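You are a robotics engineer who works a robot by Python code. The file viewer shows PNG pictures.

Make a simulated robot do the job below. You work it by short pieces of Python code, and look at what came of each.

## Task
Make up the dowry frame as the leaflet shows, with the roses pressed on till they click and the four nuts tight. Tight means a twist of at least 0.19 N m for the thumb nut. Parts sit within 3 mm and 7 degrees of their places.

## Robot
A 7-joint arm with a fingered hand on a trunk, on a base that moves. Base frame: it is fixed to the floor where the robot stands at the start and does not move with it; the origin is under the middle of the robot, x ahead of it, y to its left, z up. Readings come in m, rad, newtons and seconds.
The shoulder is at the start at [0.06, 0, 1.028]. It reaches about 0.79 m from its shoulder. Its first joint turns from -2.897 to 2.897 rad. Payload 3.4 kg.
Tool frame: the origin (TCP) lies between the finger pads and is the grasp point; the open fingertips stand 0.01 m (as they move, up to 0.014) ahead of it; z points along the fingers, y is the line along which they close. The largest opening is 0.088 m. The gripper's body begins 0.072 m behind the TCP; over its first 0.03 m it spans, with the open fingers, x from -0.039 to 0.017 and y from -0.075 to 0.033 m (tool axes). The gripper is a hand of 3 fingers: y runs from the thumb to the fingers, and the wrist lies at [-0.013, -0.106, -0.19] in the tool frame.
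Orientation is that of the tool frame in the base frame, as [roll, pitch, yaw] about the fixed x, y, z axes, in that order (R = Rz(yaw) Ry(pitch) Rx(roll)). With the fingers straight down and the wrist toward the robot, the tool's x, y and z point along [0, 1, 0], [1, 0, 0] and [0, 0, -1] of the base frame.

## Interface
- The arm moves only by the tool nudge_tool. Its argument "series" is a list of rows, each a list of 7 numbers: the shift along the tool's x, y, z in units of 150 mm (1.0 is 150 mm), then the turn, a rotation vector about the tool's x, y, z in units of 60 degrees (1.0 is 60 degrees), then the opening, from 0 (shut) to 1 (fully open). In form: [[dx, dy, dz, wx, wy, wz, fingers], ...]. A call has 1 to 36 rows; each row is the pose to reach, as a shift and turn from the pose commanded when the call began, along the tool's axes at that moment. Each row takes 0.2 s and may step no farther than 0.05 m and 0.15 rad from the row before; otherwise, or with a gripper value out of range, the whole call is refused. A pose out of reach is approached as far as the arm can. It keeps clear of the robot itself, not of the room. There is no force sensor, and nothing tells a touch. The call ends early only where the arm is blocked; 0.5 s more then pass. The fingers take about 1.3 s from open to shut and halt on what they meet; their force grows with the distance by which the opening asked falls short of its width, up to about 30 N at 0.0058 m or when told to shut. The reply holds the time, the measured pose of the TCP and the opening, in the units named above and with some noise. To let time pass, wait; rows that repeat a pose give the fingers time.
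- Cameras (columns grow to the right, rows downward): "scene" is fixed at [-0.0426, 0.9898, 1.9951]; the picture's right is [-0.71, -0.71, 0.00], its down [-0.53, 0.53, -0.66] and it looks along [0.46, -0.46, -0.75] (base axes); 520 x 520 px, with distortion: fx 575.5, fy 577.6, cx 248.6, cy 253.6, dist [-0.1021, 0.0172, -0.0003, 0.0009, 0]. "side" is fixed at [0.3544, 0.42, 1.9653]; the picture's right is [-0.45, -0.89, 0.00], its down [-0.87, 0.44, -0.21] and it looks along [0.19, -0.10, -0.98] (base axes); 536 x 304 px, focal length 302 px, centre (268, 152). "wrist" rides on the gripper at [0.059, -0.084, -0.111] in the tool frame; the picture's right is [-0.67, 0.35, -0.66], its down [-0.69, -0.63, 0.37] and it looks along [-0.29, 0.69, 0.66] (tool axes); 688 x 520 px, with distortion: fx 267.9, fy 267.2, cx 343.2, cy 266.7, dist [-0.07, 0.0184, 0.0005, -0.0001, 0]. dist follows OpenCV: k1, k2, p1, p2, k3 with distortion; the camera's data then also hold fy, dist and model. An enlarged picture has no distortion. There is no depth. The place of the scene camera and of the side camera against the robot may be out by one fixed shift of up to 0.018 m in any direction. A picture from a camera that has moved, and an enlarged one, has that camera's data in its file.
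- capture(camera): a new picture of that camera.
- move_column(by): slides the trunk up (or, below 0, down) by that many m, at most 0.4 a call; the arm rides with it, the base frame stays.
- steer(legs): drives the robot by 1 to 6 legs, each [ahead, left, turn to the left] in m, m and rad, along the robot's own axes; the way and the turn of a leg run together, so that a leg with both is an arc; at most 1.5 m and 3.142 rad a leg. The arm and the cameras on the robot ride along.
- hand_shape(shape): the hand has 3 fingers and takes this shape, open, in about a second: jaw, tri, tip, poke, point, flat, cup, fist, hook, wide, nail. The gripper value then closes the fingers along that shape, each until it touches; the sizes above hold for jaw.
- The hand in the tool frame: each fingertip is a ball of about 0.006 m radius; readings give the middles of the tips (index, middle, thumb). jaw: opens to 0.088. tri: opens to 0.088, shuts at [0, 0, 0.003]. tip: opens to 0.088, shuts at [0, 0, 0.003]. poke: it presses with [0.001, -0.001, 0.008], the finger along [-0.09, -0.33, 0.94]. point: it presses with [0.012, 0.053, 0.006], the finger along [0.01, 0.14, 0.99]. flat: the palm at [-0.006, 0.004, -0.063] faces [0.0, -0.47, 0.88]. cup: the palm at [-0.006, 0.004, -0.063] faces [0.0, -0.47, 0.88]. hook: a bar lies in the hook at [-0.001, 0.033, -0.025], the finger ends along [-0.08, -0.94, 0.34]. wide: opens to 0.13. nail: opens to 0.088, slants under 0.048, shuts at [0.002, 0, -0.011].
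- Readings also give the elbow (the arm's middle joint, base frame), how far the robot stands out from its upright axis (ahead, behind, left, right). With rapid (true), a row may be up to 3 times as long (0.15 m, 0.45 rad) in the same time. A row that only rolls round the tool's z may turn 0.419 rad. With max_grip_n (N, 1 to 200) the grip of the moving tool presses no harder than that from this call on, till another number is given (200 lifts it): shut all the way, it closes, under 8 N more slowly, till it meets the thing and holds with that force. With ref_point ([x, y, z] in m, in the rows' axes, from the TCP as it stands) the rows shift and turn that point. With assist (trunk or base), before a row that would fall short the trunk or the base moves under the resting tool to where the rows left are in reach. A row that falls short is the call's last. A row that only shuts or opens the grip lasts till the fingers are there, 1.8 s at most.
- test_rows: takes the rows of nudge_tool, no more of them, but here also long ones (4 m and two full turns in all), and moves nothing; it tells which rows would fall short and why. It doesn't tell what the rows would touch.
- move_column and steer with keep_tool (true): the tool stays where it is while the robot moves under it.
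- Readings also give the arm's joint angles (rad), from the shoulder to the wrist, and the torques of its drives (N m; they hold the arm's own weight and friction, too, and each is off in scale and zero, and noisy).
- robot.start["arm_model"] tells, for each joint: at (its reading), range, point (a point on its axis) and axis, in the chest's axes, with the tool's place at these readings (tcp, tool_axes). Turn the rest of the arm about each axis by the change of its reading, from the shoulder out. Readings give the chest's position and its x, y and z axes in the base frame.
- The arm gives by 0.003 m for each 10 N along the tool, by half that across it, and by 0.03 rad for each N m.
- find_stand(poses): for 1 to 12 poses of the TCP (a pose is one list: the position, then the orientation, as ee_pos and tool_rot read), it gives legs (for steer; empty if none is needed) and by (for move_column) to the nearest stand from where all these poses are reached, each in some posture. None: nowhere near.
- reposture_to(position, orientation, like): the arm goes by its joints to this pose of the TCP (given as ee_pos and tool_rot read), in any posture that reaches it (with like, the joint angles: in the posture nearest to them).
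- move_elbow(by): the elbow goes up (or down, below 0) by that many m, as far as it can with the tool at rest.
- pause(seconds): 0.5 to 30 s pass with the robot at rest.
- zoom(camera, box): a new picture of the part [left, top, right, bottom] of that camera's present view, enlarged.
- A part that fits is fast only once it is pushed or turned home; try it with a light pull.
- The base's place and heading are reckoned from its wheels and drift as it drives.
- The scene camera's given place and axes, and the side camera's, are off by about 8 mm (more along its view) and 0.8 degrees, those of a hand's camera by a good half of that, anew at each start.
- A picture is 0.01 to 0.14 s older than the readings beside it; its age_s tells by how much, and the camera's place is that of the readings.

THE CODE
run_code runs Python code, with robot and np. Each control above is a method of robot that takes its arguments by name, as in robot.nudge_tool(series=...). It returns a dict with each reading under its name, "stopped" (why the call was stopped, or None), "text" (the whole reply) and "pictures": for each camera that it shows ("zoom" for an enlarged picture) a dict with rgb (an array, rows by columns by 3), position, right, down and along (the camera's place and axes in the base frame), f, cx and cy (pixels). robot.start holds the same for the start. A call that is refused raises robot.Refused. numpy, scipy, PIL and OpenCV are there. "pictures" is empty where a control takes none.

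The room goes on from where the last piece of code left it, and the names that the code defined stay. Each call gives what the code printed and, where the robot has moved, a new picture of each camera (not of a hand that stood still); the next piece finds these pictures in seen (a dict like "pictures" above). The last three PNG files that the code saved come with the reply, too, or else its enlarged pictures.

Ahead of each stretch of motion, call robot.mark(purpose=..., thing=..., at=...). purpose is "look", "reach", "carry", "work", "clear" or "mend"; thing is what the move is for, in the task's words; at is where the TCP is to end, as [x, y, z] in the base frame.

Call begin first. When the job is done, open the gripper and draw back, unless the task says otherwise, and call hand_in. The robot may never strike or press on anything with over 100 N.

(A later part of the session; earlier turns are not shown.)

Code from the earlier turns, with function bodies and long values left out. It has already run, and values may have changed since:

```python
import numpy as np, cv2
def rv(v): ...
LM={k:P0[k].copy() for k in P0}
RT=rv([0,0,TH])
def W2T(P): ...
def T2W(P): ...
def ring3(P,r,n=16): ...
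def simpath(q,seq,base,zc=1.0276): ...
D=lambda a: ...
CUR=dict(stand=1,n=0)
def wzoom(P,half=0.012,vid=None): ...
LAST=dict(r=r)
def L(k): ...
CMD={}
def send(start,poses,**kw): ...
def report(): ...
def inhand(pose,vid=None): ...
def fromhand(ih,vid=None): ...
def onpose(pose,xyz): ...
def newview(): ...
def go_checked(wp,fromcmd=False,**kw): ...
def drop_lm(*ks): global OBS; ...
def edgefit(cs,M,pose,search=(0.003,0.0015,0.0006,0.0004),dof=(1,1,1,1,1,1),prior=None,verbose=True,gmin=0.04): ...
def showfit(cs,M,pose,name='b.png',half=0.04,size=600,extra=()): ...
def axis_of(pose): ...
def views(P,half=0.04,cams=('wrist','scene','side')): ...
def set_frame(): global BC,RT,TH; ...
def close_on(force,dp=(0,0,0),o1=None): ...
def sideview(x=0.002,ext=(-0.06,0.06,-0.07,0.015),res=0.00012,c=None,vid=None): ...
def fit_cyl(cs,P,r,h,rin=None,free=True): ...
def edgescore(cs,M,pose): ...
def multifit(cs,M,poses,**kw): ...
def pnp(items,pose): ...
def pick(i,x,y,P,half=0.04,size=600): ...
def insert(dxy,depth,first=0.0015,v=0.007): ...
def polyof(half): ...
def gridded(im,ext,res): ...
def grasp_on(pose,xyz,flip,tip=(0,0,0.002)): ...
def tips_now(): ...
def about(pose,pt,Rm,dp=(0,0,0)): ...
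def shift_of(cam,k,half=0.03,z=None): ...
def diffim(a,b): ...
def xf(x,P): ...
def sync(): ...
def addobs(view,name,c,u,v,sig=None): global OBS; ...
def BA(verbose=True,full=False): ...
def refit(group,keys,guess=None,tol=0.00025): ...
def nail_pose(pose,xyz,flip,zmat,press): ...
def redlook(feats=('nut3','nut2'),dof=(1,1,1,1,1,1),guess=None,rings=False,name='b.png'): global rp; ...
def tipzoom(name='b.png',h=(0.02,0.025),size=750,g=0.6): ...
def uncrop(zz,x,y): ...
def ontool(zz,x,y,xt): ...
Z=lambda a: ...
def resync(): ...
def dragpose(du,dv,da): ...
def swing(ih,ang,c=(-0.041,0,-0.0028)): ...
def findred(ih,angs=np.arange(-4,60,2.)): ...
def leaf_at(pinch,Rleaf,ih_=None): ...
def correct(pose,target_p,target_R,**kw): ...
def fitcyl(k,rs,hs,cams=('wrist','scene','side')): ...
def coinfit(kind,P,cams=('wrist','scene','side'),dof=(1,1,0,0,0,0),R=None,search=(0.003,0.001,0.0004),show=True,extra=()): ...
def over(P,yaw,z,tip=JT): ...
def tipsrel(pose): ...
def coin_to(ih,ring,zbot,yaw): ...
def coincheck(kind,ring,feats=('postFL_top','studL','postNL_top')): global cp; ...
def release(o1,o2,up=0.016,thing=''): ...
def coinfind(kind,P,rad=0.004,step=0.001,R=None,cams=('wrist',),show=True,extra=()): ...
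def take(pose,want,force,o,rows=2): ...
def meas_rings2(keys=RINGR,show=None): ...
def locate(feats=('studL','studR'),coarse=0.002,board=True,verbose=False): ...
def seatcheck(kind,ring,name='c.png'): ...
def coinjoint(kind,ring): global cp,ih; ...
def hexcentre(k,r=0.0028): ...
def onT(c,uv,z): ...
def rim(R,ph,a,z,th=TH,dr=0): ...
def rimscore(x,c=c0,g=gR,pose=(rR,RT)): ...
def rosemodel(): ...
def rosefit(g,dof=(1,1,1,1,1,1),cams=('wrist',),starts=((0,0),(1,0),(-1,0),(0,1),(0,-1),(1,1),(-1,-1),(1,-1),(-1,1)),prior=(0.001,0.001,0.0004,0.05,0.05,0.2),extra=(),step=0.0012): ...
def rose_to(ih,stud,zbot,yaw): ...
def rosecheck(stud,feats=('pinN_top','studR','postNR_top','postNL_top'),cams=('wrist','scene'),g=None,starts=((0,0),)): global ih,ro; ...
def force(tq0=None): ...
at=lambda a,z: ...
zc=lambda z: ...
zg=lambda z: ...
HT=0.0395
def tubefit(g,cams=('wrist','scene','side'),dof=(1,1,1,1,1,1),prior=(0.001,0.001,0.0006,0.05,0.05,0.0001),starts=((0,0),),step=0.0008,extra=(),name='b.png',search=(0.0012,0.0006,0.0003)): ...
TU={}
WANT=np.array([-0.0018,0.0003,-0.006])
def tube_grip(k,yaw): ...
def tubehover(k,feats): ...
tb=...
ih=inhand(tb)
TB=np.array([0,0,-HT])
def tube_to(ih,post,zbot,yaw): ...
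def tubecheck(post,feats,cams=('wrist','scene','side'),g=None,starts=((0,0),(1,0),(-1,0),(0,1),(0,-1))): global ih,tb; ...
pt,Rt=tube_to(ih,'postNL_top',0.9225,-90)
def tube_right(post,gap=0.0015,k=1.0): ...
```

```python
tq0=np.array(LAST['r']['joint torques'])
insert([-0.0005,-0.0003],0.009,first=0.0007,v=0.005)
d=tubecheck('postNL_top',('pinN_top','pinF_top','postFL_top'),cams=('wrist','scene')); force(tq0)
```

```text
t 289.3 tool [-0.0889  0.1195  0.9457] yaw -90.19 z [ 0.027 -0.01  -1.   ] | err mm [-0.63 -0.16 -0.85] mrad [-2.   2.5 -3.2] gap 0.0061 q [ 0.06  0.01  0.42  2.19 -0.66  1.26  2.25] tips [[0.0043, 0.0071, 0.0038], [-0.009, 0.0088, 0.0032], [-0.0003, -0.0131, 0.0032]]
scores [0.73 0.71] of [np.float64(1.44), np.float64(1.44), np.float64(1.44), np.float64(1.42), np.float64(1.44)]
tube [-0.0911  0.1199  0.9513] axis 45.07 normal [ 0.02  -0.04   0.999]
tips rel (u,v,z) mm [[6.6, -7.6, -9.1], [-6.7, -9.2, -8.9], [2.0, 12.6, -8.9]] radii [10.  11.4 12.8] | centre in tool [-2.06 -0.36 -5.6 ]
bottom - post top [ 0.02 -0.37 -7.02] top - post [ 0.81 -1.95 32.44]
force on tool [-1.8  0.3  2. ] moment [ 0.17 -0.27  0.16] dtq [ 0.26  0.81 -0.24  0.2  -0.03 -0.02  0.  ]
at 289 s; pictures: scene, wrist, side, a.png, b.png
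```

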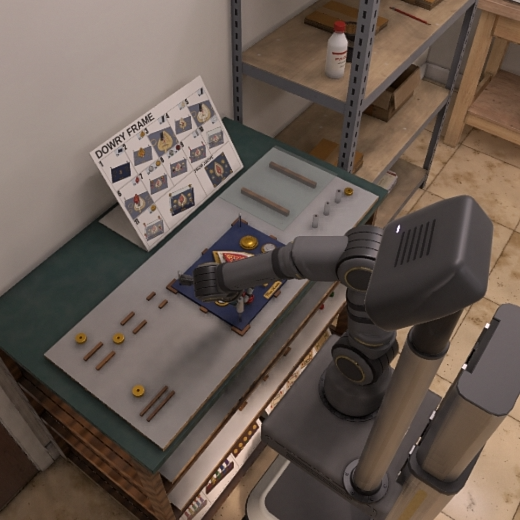

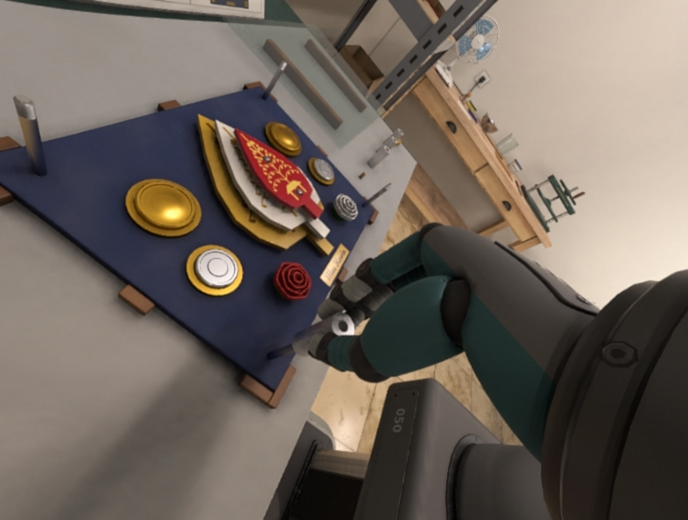

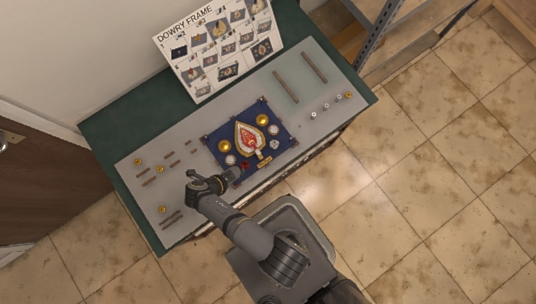

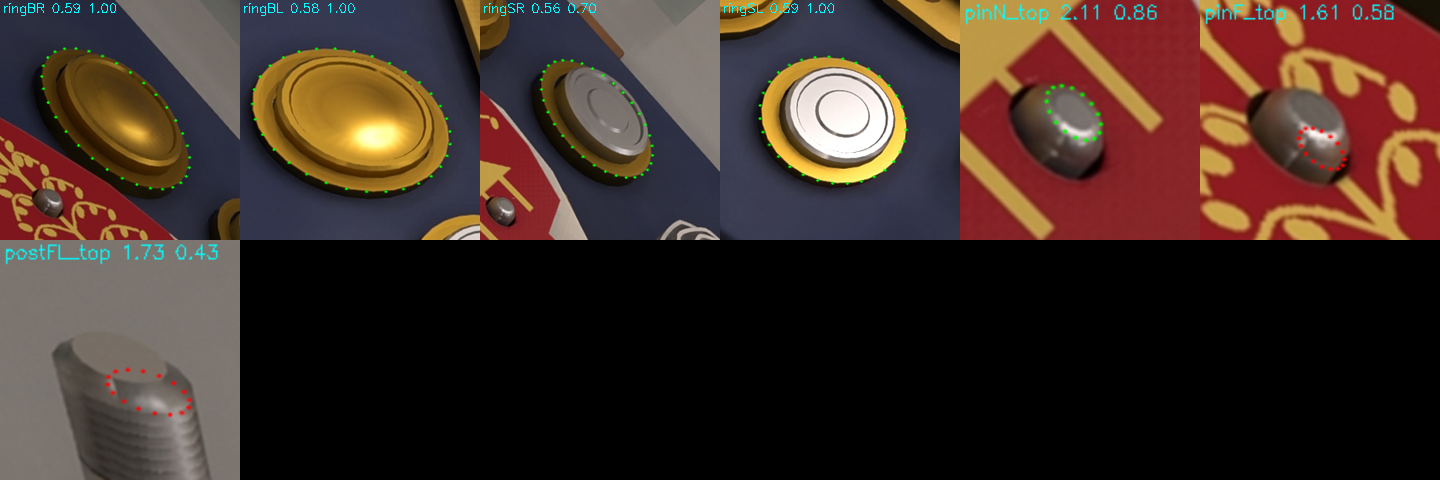

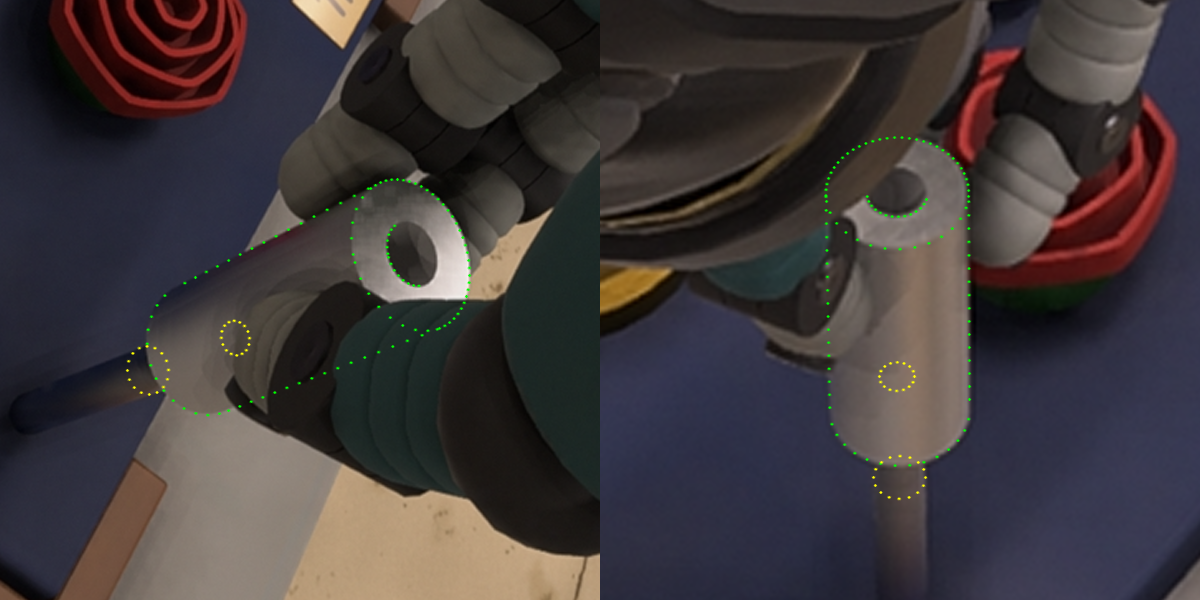

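```python
insert([-0.0004,0.001],0.0445,first=0.006,v=0.014)
d=tubecheck('postNL_top',('pinN_top','postNL_top'),cams=('wrist','scene')); force(tq0); print('bottom z',onpose(tb,TB))
```

```text
t 290.9 tool [-0.0885  0.1205  0.9014] yaw -90.26 z [ 0.026 -0.01  -1.   ] | err mm [ 0.14 -0.1  -0.7 ] mrad [-1.3  3.7 -4.5] gap 0.0059 q [ 0.04  0.13  0.42  2.23 -0.74  1.17  2.38] tips [[0.0043, 0.0071, 0.0038], [-0.009, 0.0088, 0.0032], [-0.0008, -0.014, 0.0033]]
scores [0.5  0.51] of [np.float64(1.01), np.float64(0.79), np.float64(1.01), np.float64(1.01), np.float64(0.8)]
tube [-0.0914  0.122   0.907 ] axis 45.01 normal [0.004 0.005 1.   ]
tips rel (u,v,z) mm [[7.2, -8.6, -9.2], [-6.1, -10.2, -9.0], [2.2, 12.5, -9.1]] radii [11.2 11.9 12.7] | centre in tool [-2.67 -1.38 -5.71]
bottom - post top [  0.43  -0.08 -51.32] top - post [  0.59   0.12 -11.82]
force on tool [0.7 0.4 1. ] moment [ 0.04  0.26 -0.16] dtq [-0.04  0.07  0.08  0.35 -0.1  -0.1   0.01]
bottom z [-0.09151886  0.12178945  0.86752194]
at 291 s; pictures: scene, wrist, side, a.png, b.png
```

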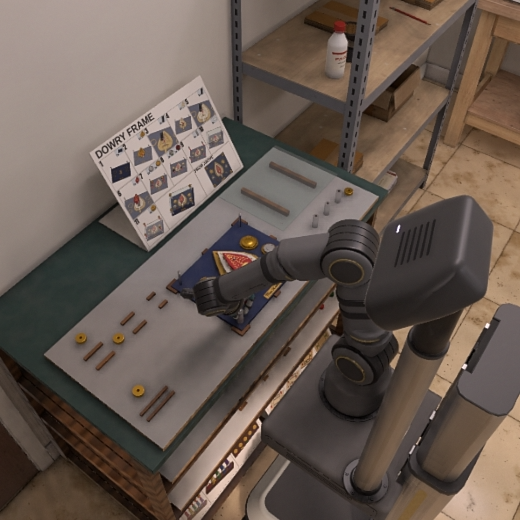

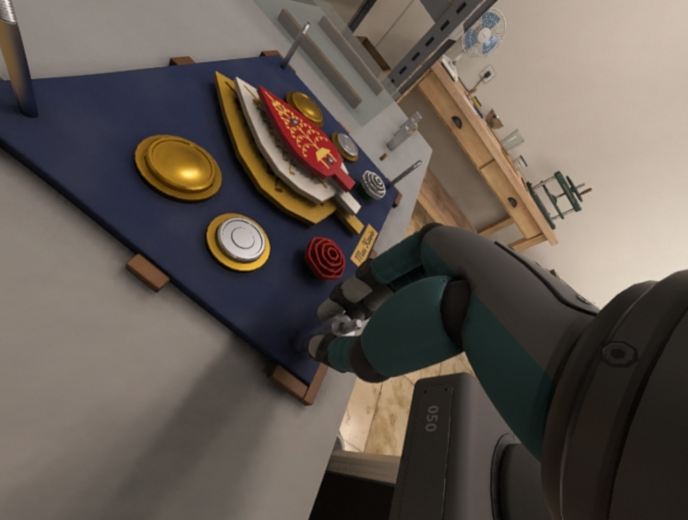

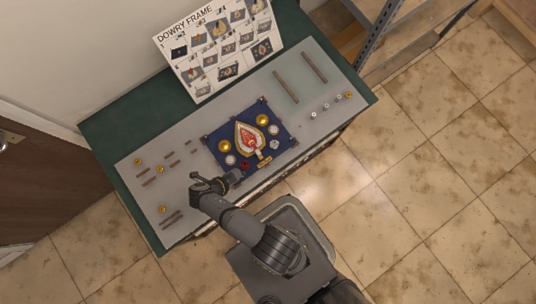

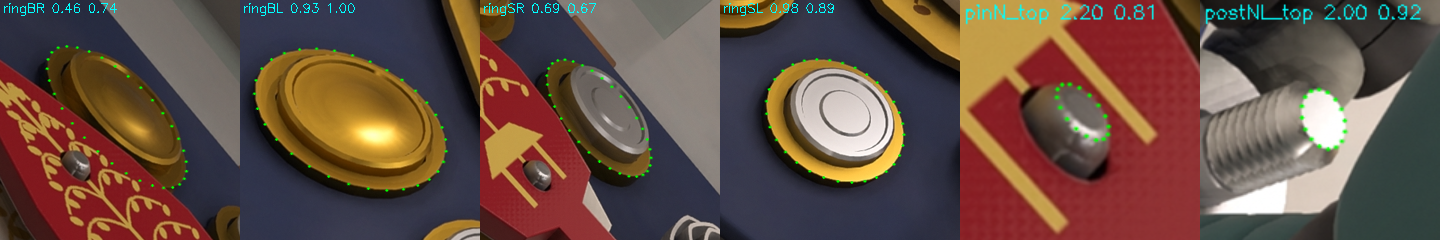

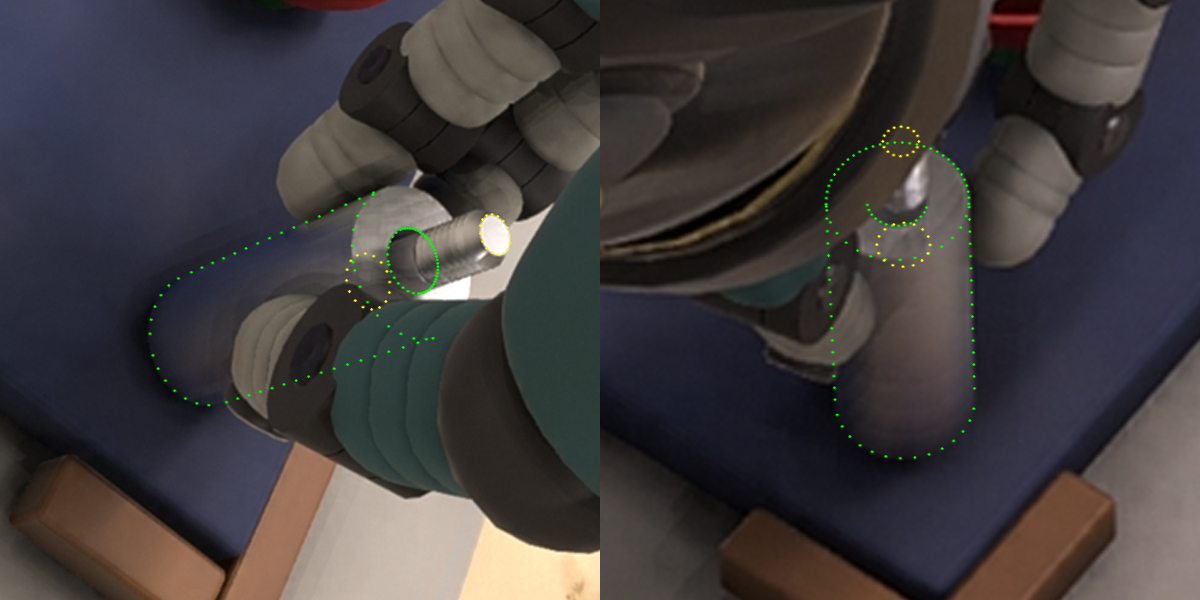

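```python
release(0.28,0.33,0.018,'tube')
pg,Rg=tube_grip('t2',-50)
robot.mark(purpose='reach',thing='tube',at=list(T2W(pg)))
go_checked([(np.r_[CMD['p'][:2],0.948],CMD['R'],0.34),(np.r_[-0.06,-0.12,0.952],D(-60),0.35),(np.r_[pg[:2]+[0,0.012],0.93],Rg,0.36),(pg+[0,0,0.012],Rg,0.36)],fromcmd=True,quiet=True)
tubehover('t2',('t2','t3','t4','nut4','postNR_top'))
```

```text
t 296.1 tool [-0.0657 -0.2488  0.904 ] yaw -50.14 z [-0.005  0.001 -1.   ] | err mm [-0.69 -0.68  1.91] mrad [ 0.7  4.7 -2.4] gap 0.0294 q [ 0.95  0.37  0.11  1.88 -0.18  0.26  0.16] tips [[0.0053, 0.0214, 0.0026], [-0.0101, 0.0219, 0.0041], [-0.0004, -0.0218, 0.0034]]
scores [0.81 0.24] of [np.float64(1.05)]
tube [-0.0661 -0.2493  0.8961] axis -0.0 normal [0. 0. 1.]
tips rel (u,v,z) mm [[18.2, -12.5, 5.1], [6.7, -22.8, 3.7], [-13.9, 17.0, 4.5]] radii [22.1 23.7 21.9] | centre in tool [-0.63  0.16  7.84]
at 296 s; pictures: scene, wrist, side, a.png, b.png
```

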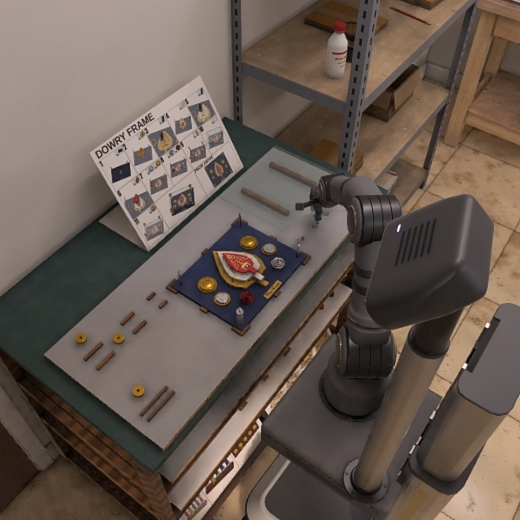

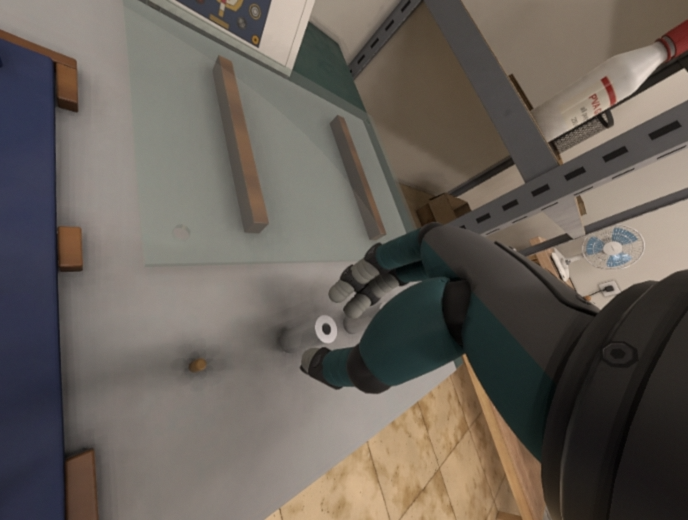

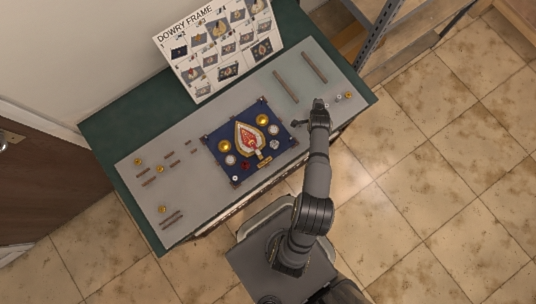

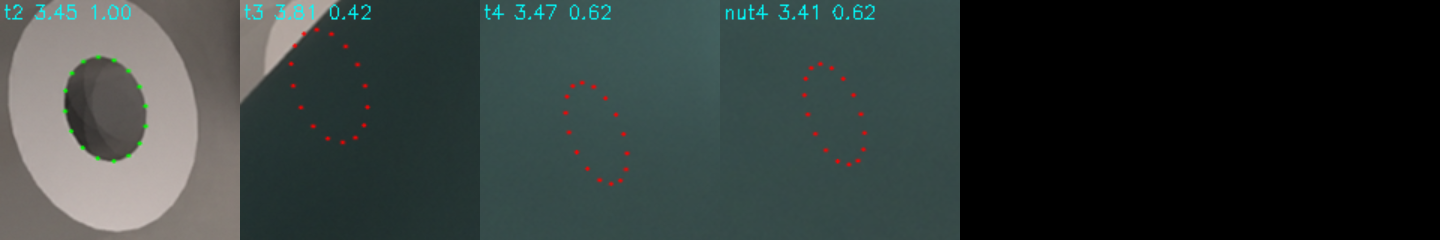

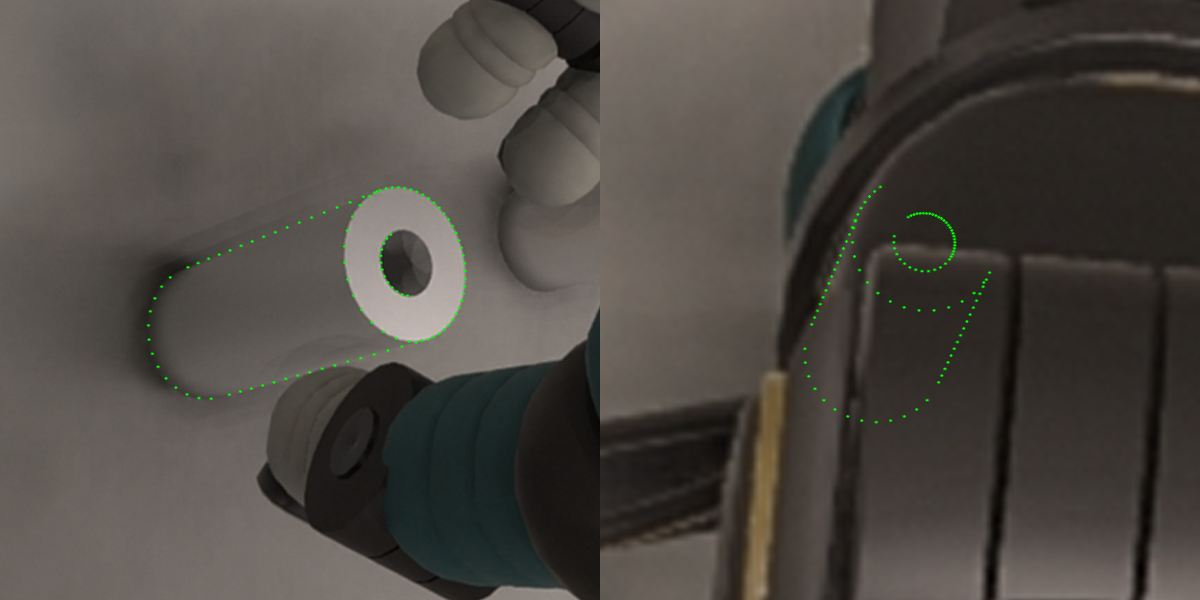

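```python
ZG2=[wzoom(LM[k],0.03) for k in('gh_NL','gh_FL')]; VG2=CUR['vid']
drop_lm('t2'); take(TU['t2'],WANT,4,0.34,rows=2); report()
def tubeheld(k,cams=('wrist',)):
    global tb,ih
    tb=tubefit(TU[k],cams=cams,prior=(0.002,0.002,0.0005,0.06,0.06,0.0001),starts=((0,0),(1,0),(-1,0),(0,1),(0,-1)),step=0.0012); tipsrel(tb); ih=inhand(tb)
tubeheld('t2',('wrist','scene'))
r=LAST['r']; print(r['robot x, y, heading'],r['chest position'])
bx,by,bh=r['robot x, y, heading']; cp=W2T(np.array(r['chest position'])); hd=bh-np.arctan2(RT[1,0],RT[0,0]); print(cp,np.degrees(hd))
BASE=(cp[0],cp[1],hd)
q=np.array(r['joint angles'])
for yw in(-50,-80):
    simpath(q,[(CMD['p']+[0,0,0.06],D(-50)),([0.0,-0.1,0.965],D((-50+yw)/2)),([0.092,0.122,0.956],D(yw)),([0.092,0.122,0.90],D(yw))],BASE,cp[2]); print()
```

```text
move [  0.7   0.9 -13.8]
t 298.6 tool [-0.0667 -0.2486  0.8896] yaw -50.04 z [-0.005 -0.    -1.   ] | err mm [-2.49 -1.37  1.39] mrad [-0.2  5.1 -0.8] gap 0.0094 q [ 0.93  0.4   0.09  1.89 -0.19  0.22  0.17] tips [[0.0047, 0.0105, 0.0025], [-0.0088, 0.0073, 0.0034], [-0.0003, -0.013, 0.0029]]
scores [0.71 0.25] of [np.float64(0.92), np.float64(0.64), np.float64(0.96), np.float64(0.92), np.float64(0.59)]
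tube [-0.067  -0.248   0.8966] axis -0.01 normal [0.012 0.015 1.   ]
tips rel (u,v,z) mm [[10.6, -5.6, -9.6], [-1.8, -11.8, -10.4], [-8.3, 9.2, -9.9]] radii [12.  12.  12.4] | centre in tool [ 0.14 -0.64 -7.02]
[0.1585, 0.4137, 0.155] [0.155, 0.4115, 1.0274]
[-0.45674494  0.12149671  1.02908349] -0.2921509906467724
[-0.064 -0.247  0.948] [ 0.99  0.29  0.15  1.83 -0.13  0.38  0.12] 0.0
[ 0.    -0.1    0.965] [ 0.52  0.12  0.09  1.98 -0.58  0.51  0.87] 0.0
[0.092 0.122 0.956] [ 0.05  0.38  0.28  1.68 -0.86  0.93  1.54] 0.0
[0.092 0.122 0.9  ] [ 0.01  0.47  0.24  1.74 -0.97  0.83  1.69] 0.0

[-0.064 -0.247  0.948] [ 0.99  0.29  0.15  1.83 -0.13  0.38  0.12] 0.0
[ 0.    -0.1    0.965] [ 0.36  0.17  0.    1.92 -0.72  0.69  1.26] 0.0
[0.092 0.122 0.956] [-0.1   0.57  0.17  1.39 -0.76  1.33  1.89] 0.0
[0.092 0.122 0.9  ] [-0.11  0.65  0.16  1.46 -0.8   1.22  1.99] 0.0
at 299 s; pictures: scene, wrist, side, b.png
```

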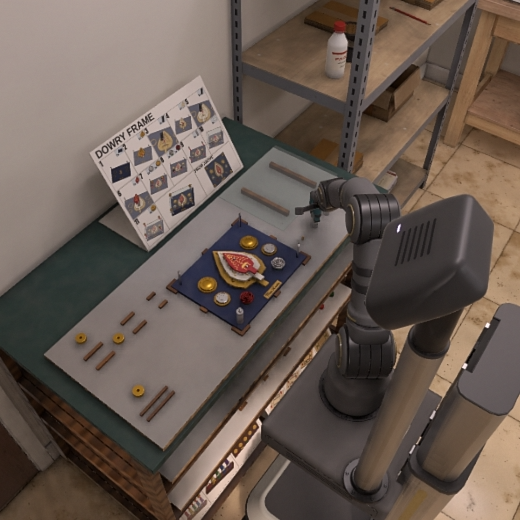

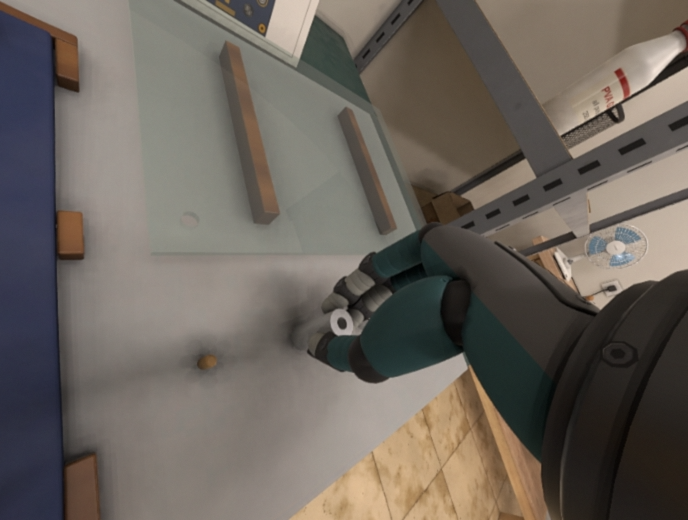

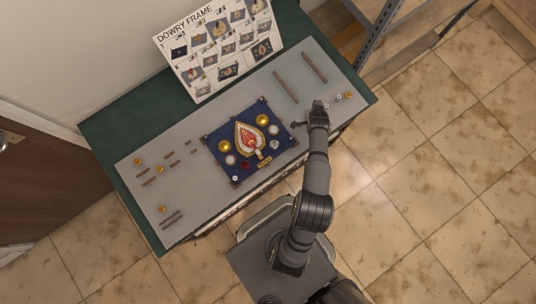

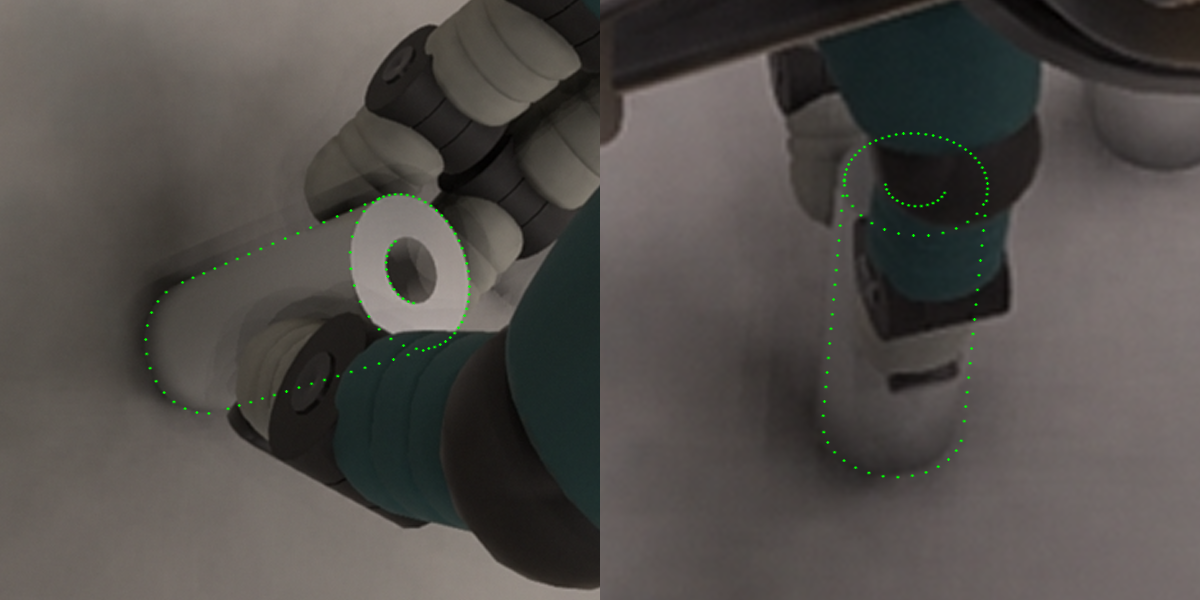

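```python
pt,Rt=tube_to(ih,'postFL_top',0.9225,-90)
robot.mark(purpose='carry',thing='tube',at=list(T2W(pt-[0,0,0.055])))
go_checked([(CMD['p']+[0,0,0.05],CMD['R'],None),(np.r_[-0.04,-0.17,0.97],D(-57),None),(pt+[-0.012,-0.025,0.014],Rt,None),(pt,Rt,None)],fromcmd=True,quiet=True)
d=tubecheck('postFL_top',('pinN_top','pinF_top','postNR_top','postFR_top','postNL_top'),cams=('wrist','scene'))
```

```text
t 302.2 tool [0.0922 0.1215 0.9544] yaw -90.11 z [ 0.018  0.006 -1.   ] | err mm [ 0.2   0.15 -0.59] mrad [-0.4 -3.  -2. ] gap 0.0092 q [-0.12  0.64  0.17  1.29 -0.73  1.44  2.01] tips [[0.0047, 0.0105, 0.0025], [-0.0088, 0.0073, 0.0034], [-0.0003, -0.013, 0.0029]]
scores [0.82 0.72] of [np.float64(1.54), np.float64(1.54), np.float64(1.54), np.float64(1.54), np.float64(1.54)]
tube [0.0923 0.1219 0.9615] axis -40.12 normal [-0.053 -0.005  0.999]
tips rel (u,v,z) mm [[4.6, -10.9, -9.6], [-8.9, -7.7, -10.7], [-0.4, 12.6, -9.9]] radii [11.8 11.7 12.6] | centre in tool [ 0.27 -0.44 -7.11]
bottom - post top [2.38 0.13 3.11] top - post [ 0.29 -0.05 42.56]
at 302 s; pictures: scene, wrist, side, a.png, b.png
```

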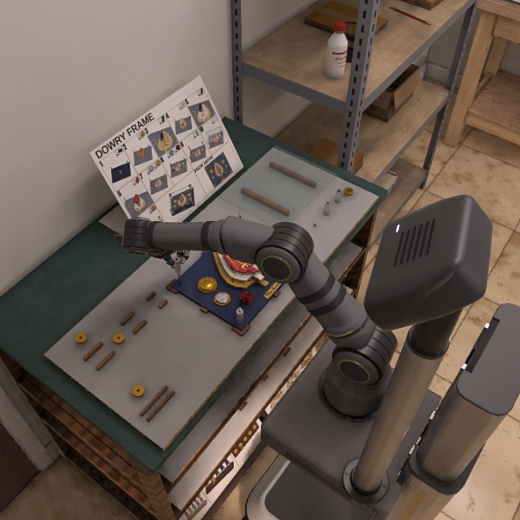

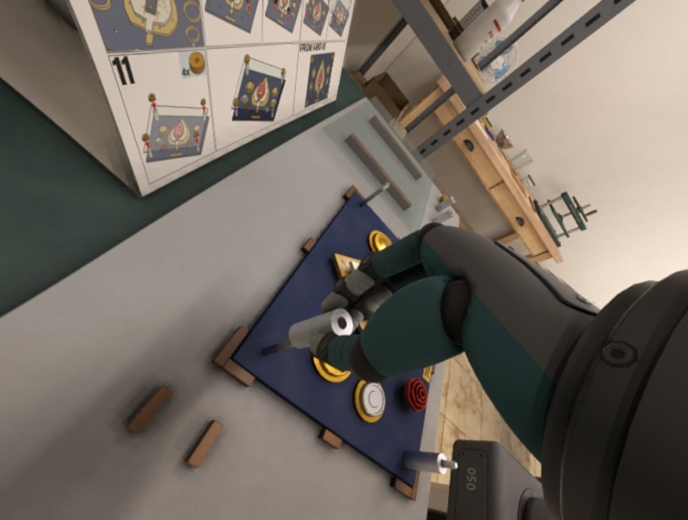

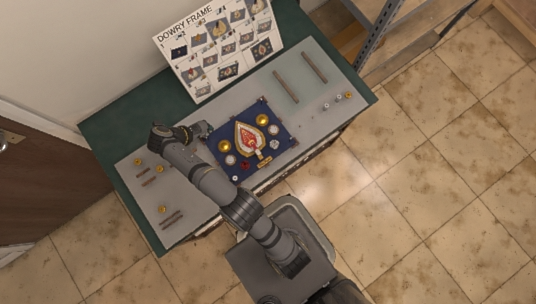

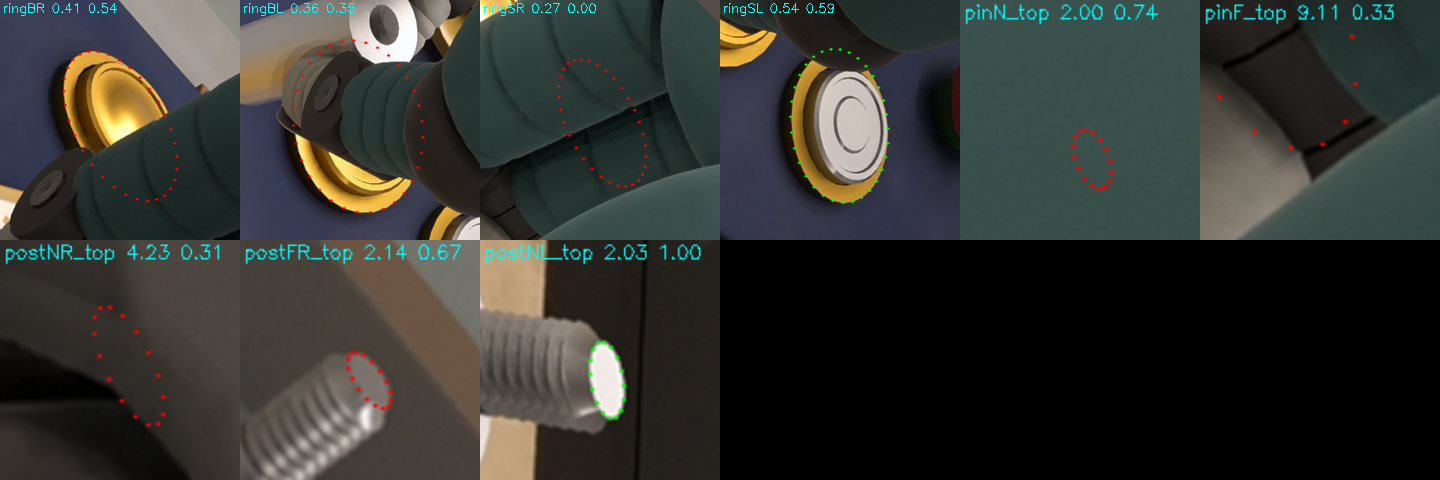

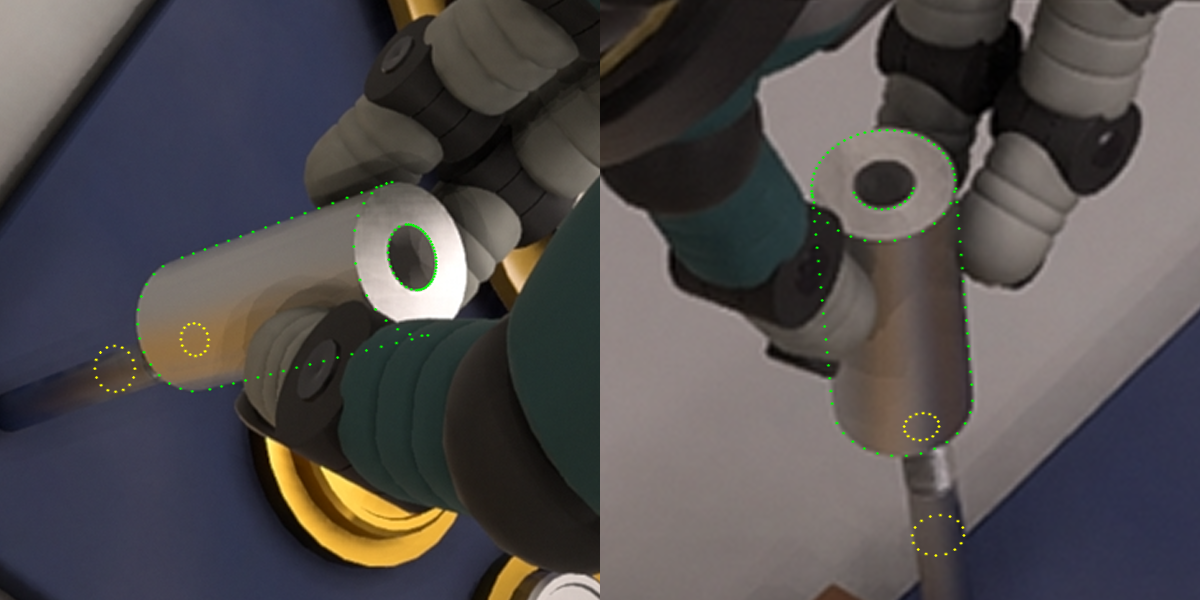

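```python
tube_right('postFL_top')
d=tubecheck('postFL_top',('postFR_top','postNL_top'),cams=('wrist','scene'))
```

```text
t 303.4 tool [0.0914 0.1205 0.9525] yaw -90.27 z [-0.036  0.002 -0.999] | err mm [ 0.08 -0.92 -0.98] mrad [-0.4 -1.  -4.6] gap 0.0092 q [-0.12  0.67  0.17  1.24 -0.72  1.49  1.97] tips [[0.0047, 0.0105, 0.0025], [-0.0088, 0.0073, 0.0034], [-0.0003, -0.013, 0.0029]]
scores [0.82 0.76] of [np.float64(1.58), np.float64(1.58), np.float64(1.58), np.float64(1.58), np.float64(1.58)]
tube [0.0914 0.1203 0.9586] axis -40.23 normal [-0.005 -0.005  1.   ]
tips rel (u,v,z) mm [[4.6, -10.3, -8.9], [-8.9, -7.1, -9.3], [-0.3, 13.2, -9.0]] radii [11.3 11.4 13.2] | centre in tool [-0.24  0.17 -6.17]
bottom - post top [-0.47 -1.47  0.2 ] top - post [-0.65 -1.68 39.7 ]
at 303 s; pictures: scene, wrist, side, a.png, b.png
```

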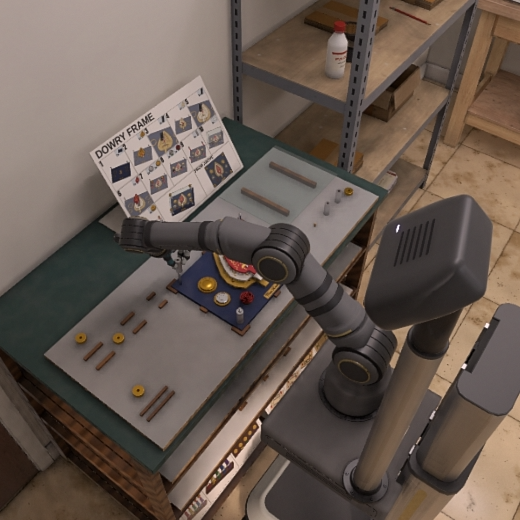

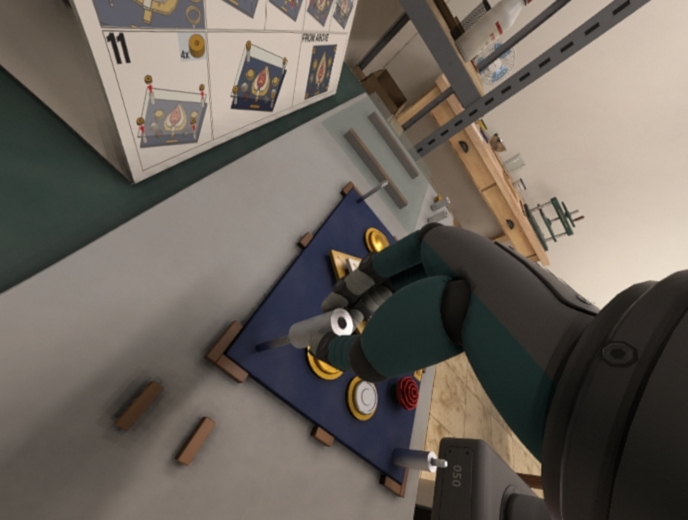

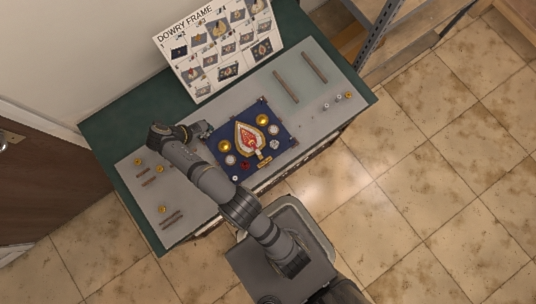

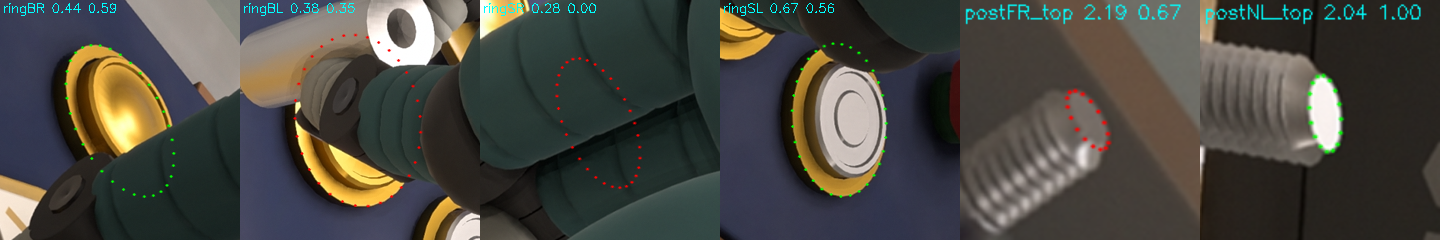

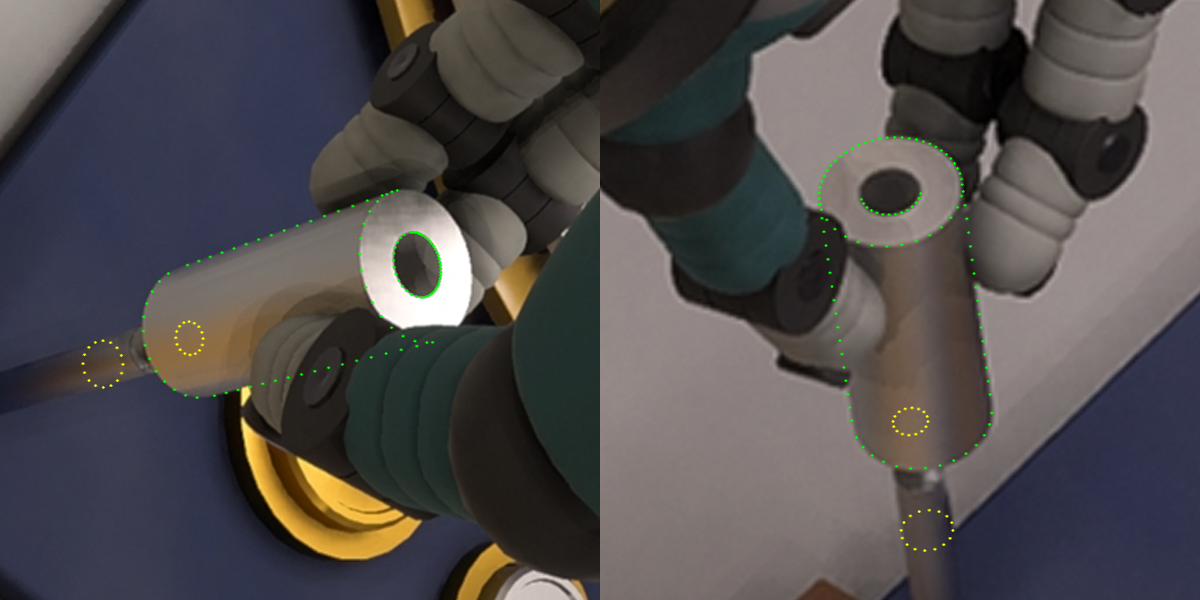

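```python
tq0=np.array(LAST['r']['joint torques']); p0=CMD['p']+[0.0004,0.0012,0]
send((CMD['p'].copy(),CMD['R'],0.0),[(p0+[0,0,dz],CMD['R'],0.0) for dz in(0.0002,-0.0008,-0.003,-0.006)]); newview()
d=tubecheck('postFL_top',('postFR_top','postNL_top'),cams=('wrist','scene')); force(tq0)
```

```text
t 304.8 tool [0.0913 0.1221 0.9465] yaw -90.18 z [-0.036  0.    -0.999] | err mm [-0.43 -0.53 -0.89] mrad [-1.6 -2.  -3. ] gap 0.0096 q [-0.12  0.68  0.17  1.25 -0.72  1.48  1.98] tips [[0.0047, 0.0105, 0.0025], [-0.0088, 0.0073, 0.0034], [0.0008, -0.012, 0.0014]]
scores [0.83 0.77] of [np.float64(1.6), np.float64(1.6), np.float64(1.6), np.float64(1.6), np.float64(1.6)]
tube [0.0913 0.1217 0.9527] axis -40.13 normal [-0.001 -0.004  1.   ]
tips rel (u,v,z) mm [[4.6, -10.1, -8.8], [-8.9, -6.9, -9.2], [0.8, 12.4, -7.5]] radii [11.1 11.3 12.4] | centre in tool [-0.25  0.37 -6.12]
bottom - post top [-0.74 -0.11 -5.77] top - post [-0.79 -0.27 33.73]
force on tool [ 0.2 -0.   0.2] moment [ 0.    0.01 -0.02] dtq [-0.08  0.12 -0.03  0.12  0.04  0.01 -0.02]
at 305 s; pictures: scene, wrist, side, a.png, b.png
```

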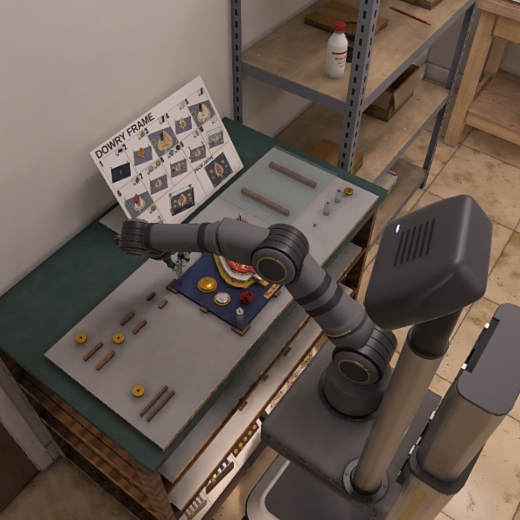

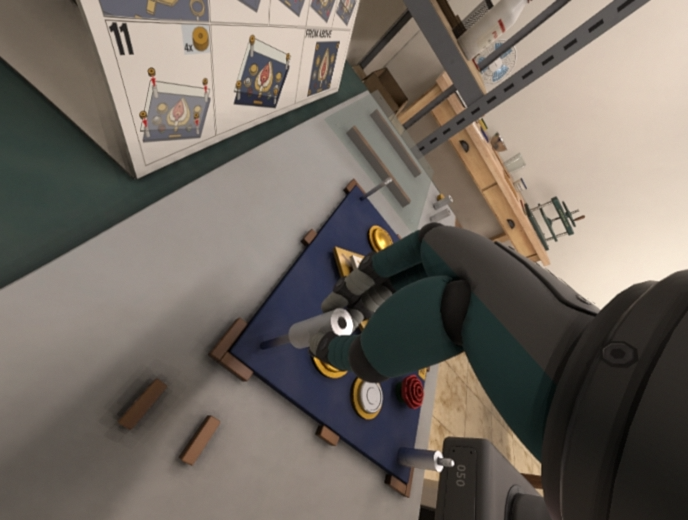

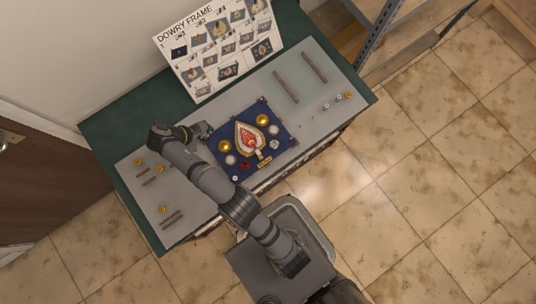

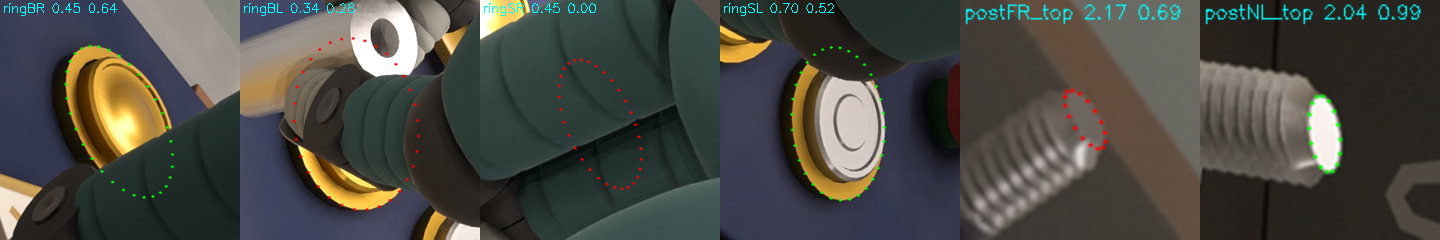

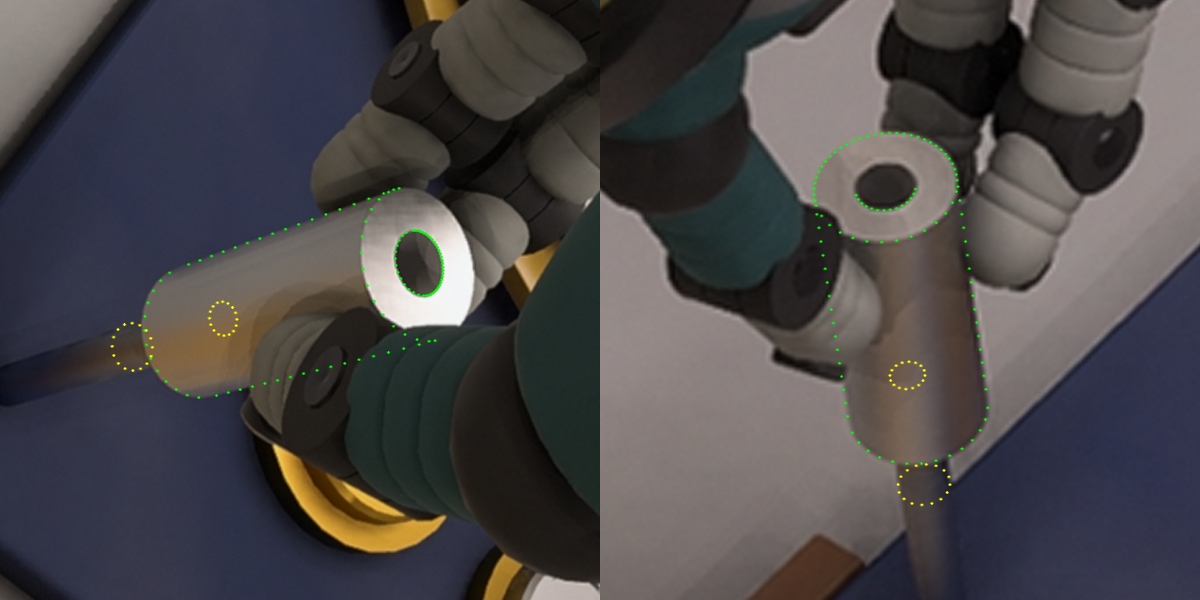

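```python
insert([0.0004,0.0001],0.046,first=0.006,v=0.016)
d=tubecheck('postFL_top',('postFL_top','postNL_top'),cams=('wrist','scene')); force(tq0); print('bottom z',onpose(tb,TB))
```

```text
t 306.3 tool [0.0921 0.1213 0.9011] yaw -90.26 z [-0.036  0.001 -0.999] | err mm [-0.08 -1.4  -0.37] mrad [-0.8 -1.4 -4.3] gap 0.0105 q [-0.13  0.74  0.15  1.3  -0.73  1.39  2.04] tips [[0.0047, 0.0105, 0.0025], [-0.0088, 0.0073, 0.0034], [0.0007, -0.0125, 0.0019]]
scores [0.64 0.66] of [np.float64(1.3), np.float64(1.3), np.float64(1.3), np.float64(1.3), np.float64(1.3)]
tube [0.0923 0.1214 0.9076] axis -40.21 normal [-0.003 -0.009  1.   ]
tips rel (u,v,z) mm [[4.4, -10.6, -9.2], [-9.2, -7.3, -9.6], [0.5, 12.5, -8.4]] radii [11.4 11.7 12.5] | centre in tool [-0.03 -0.05 -6.51]
bottom - post top [  0.31  -0.27 -50.86] top - post [  0.19  -0.62 -11.36]
force on tool [2.5 2.2 0.7] moment [-0.33  0.57 -0.38] dtq [ 0.75 -0.06 -0.42  0.7  -0.08 -0.13 -0.02]
bottom z [0.09237525 0.12170831 0.86807434]
at 306 s; pictures: scene, wrist, side, a.png, b.png
```

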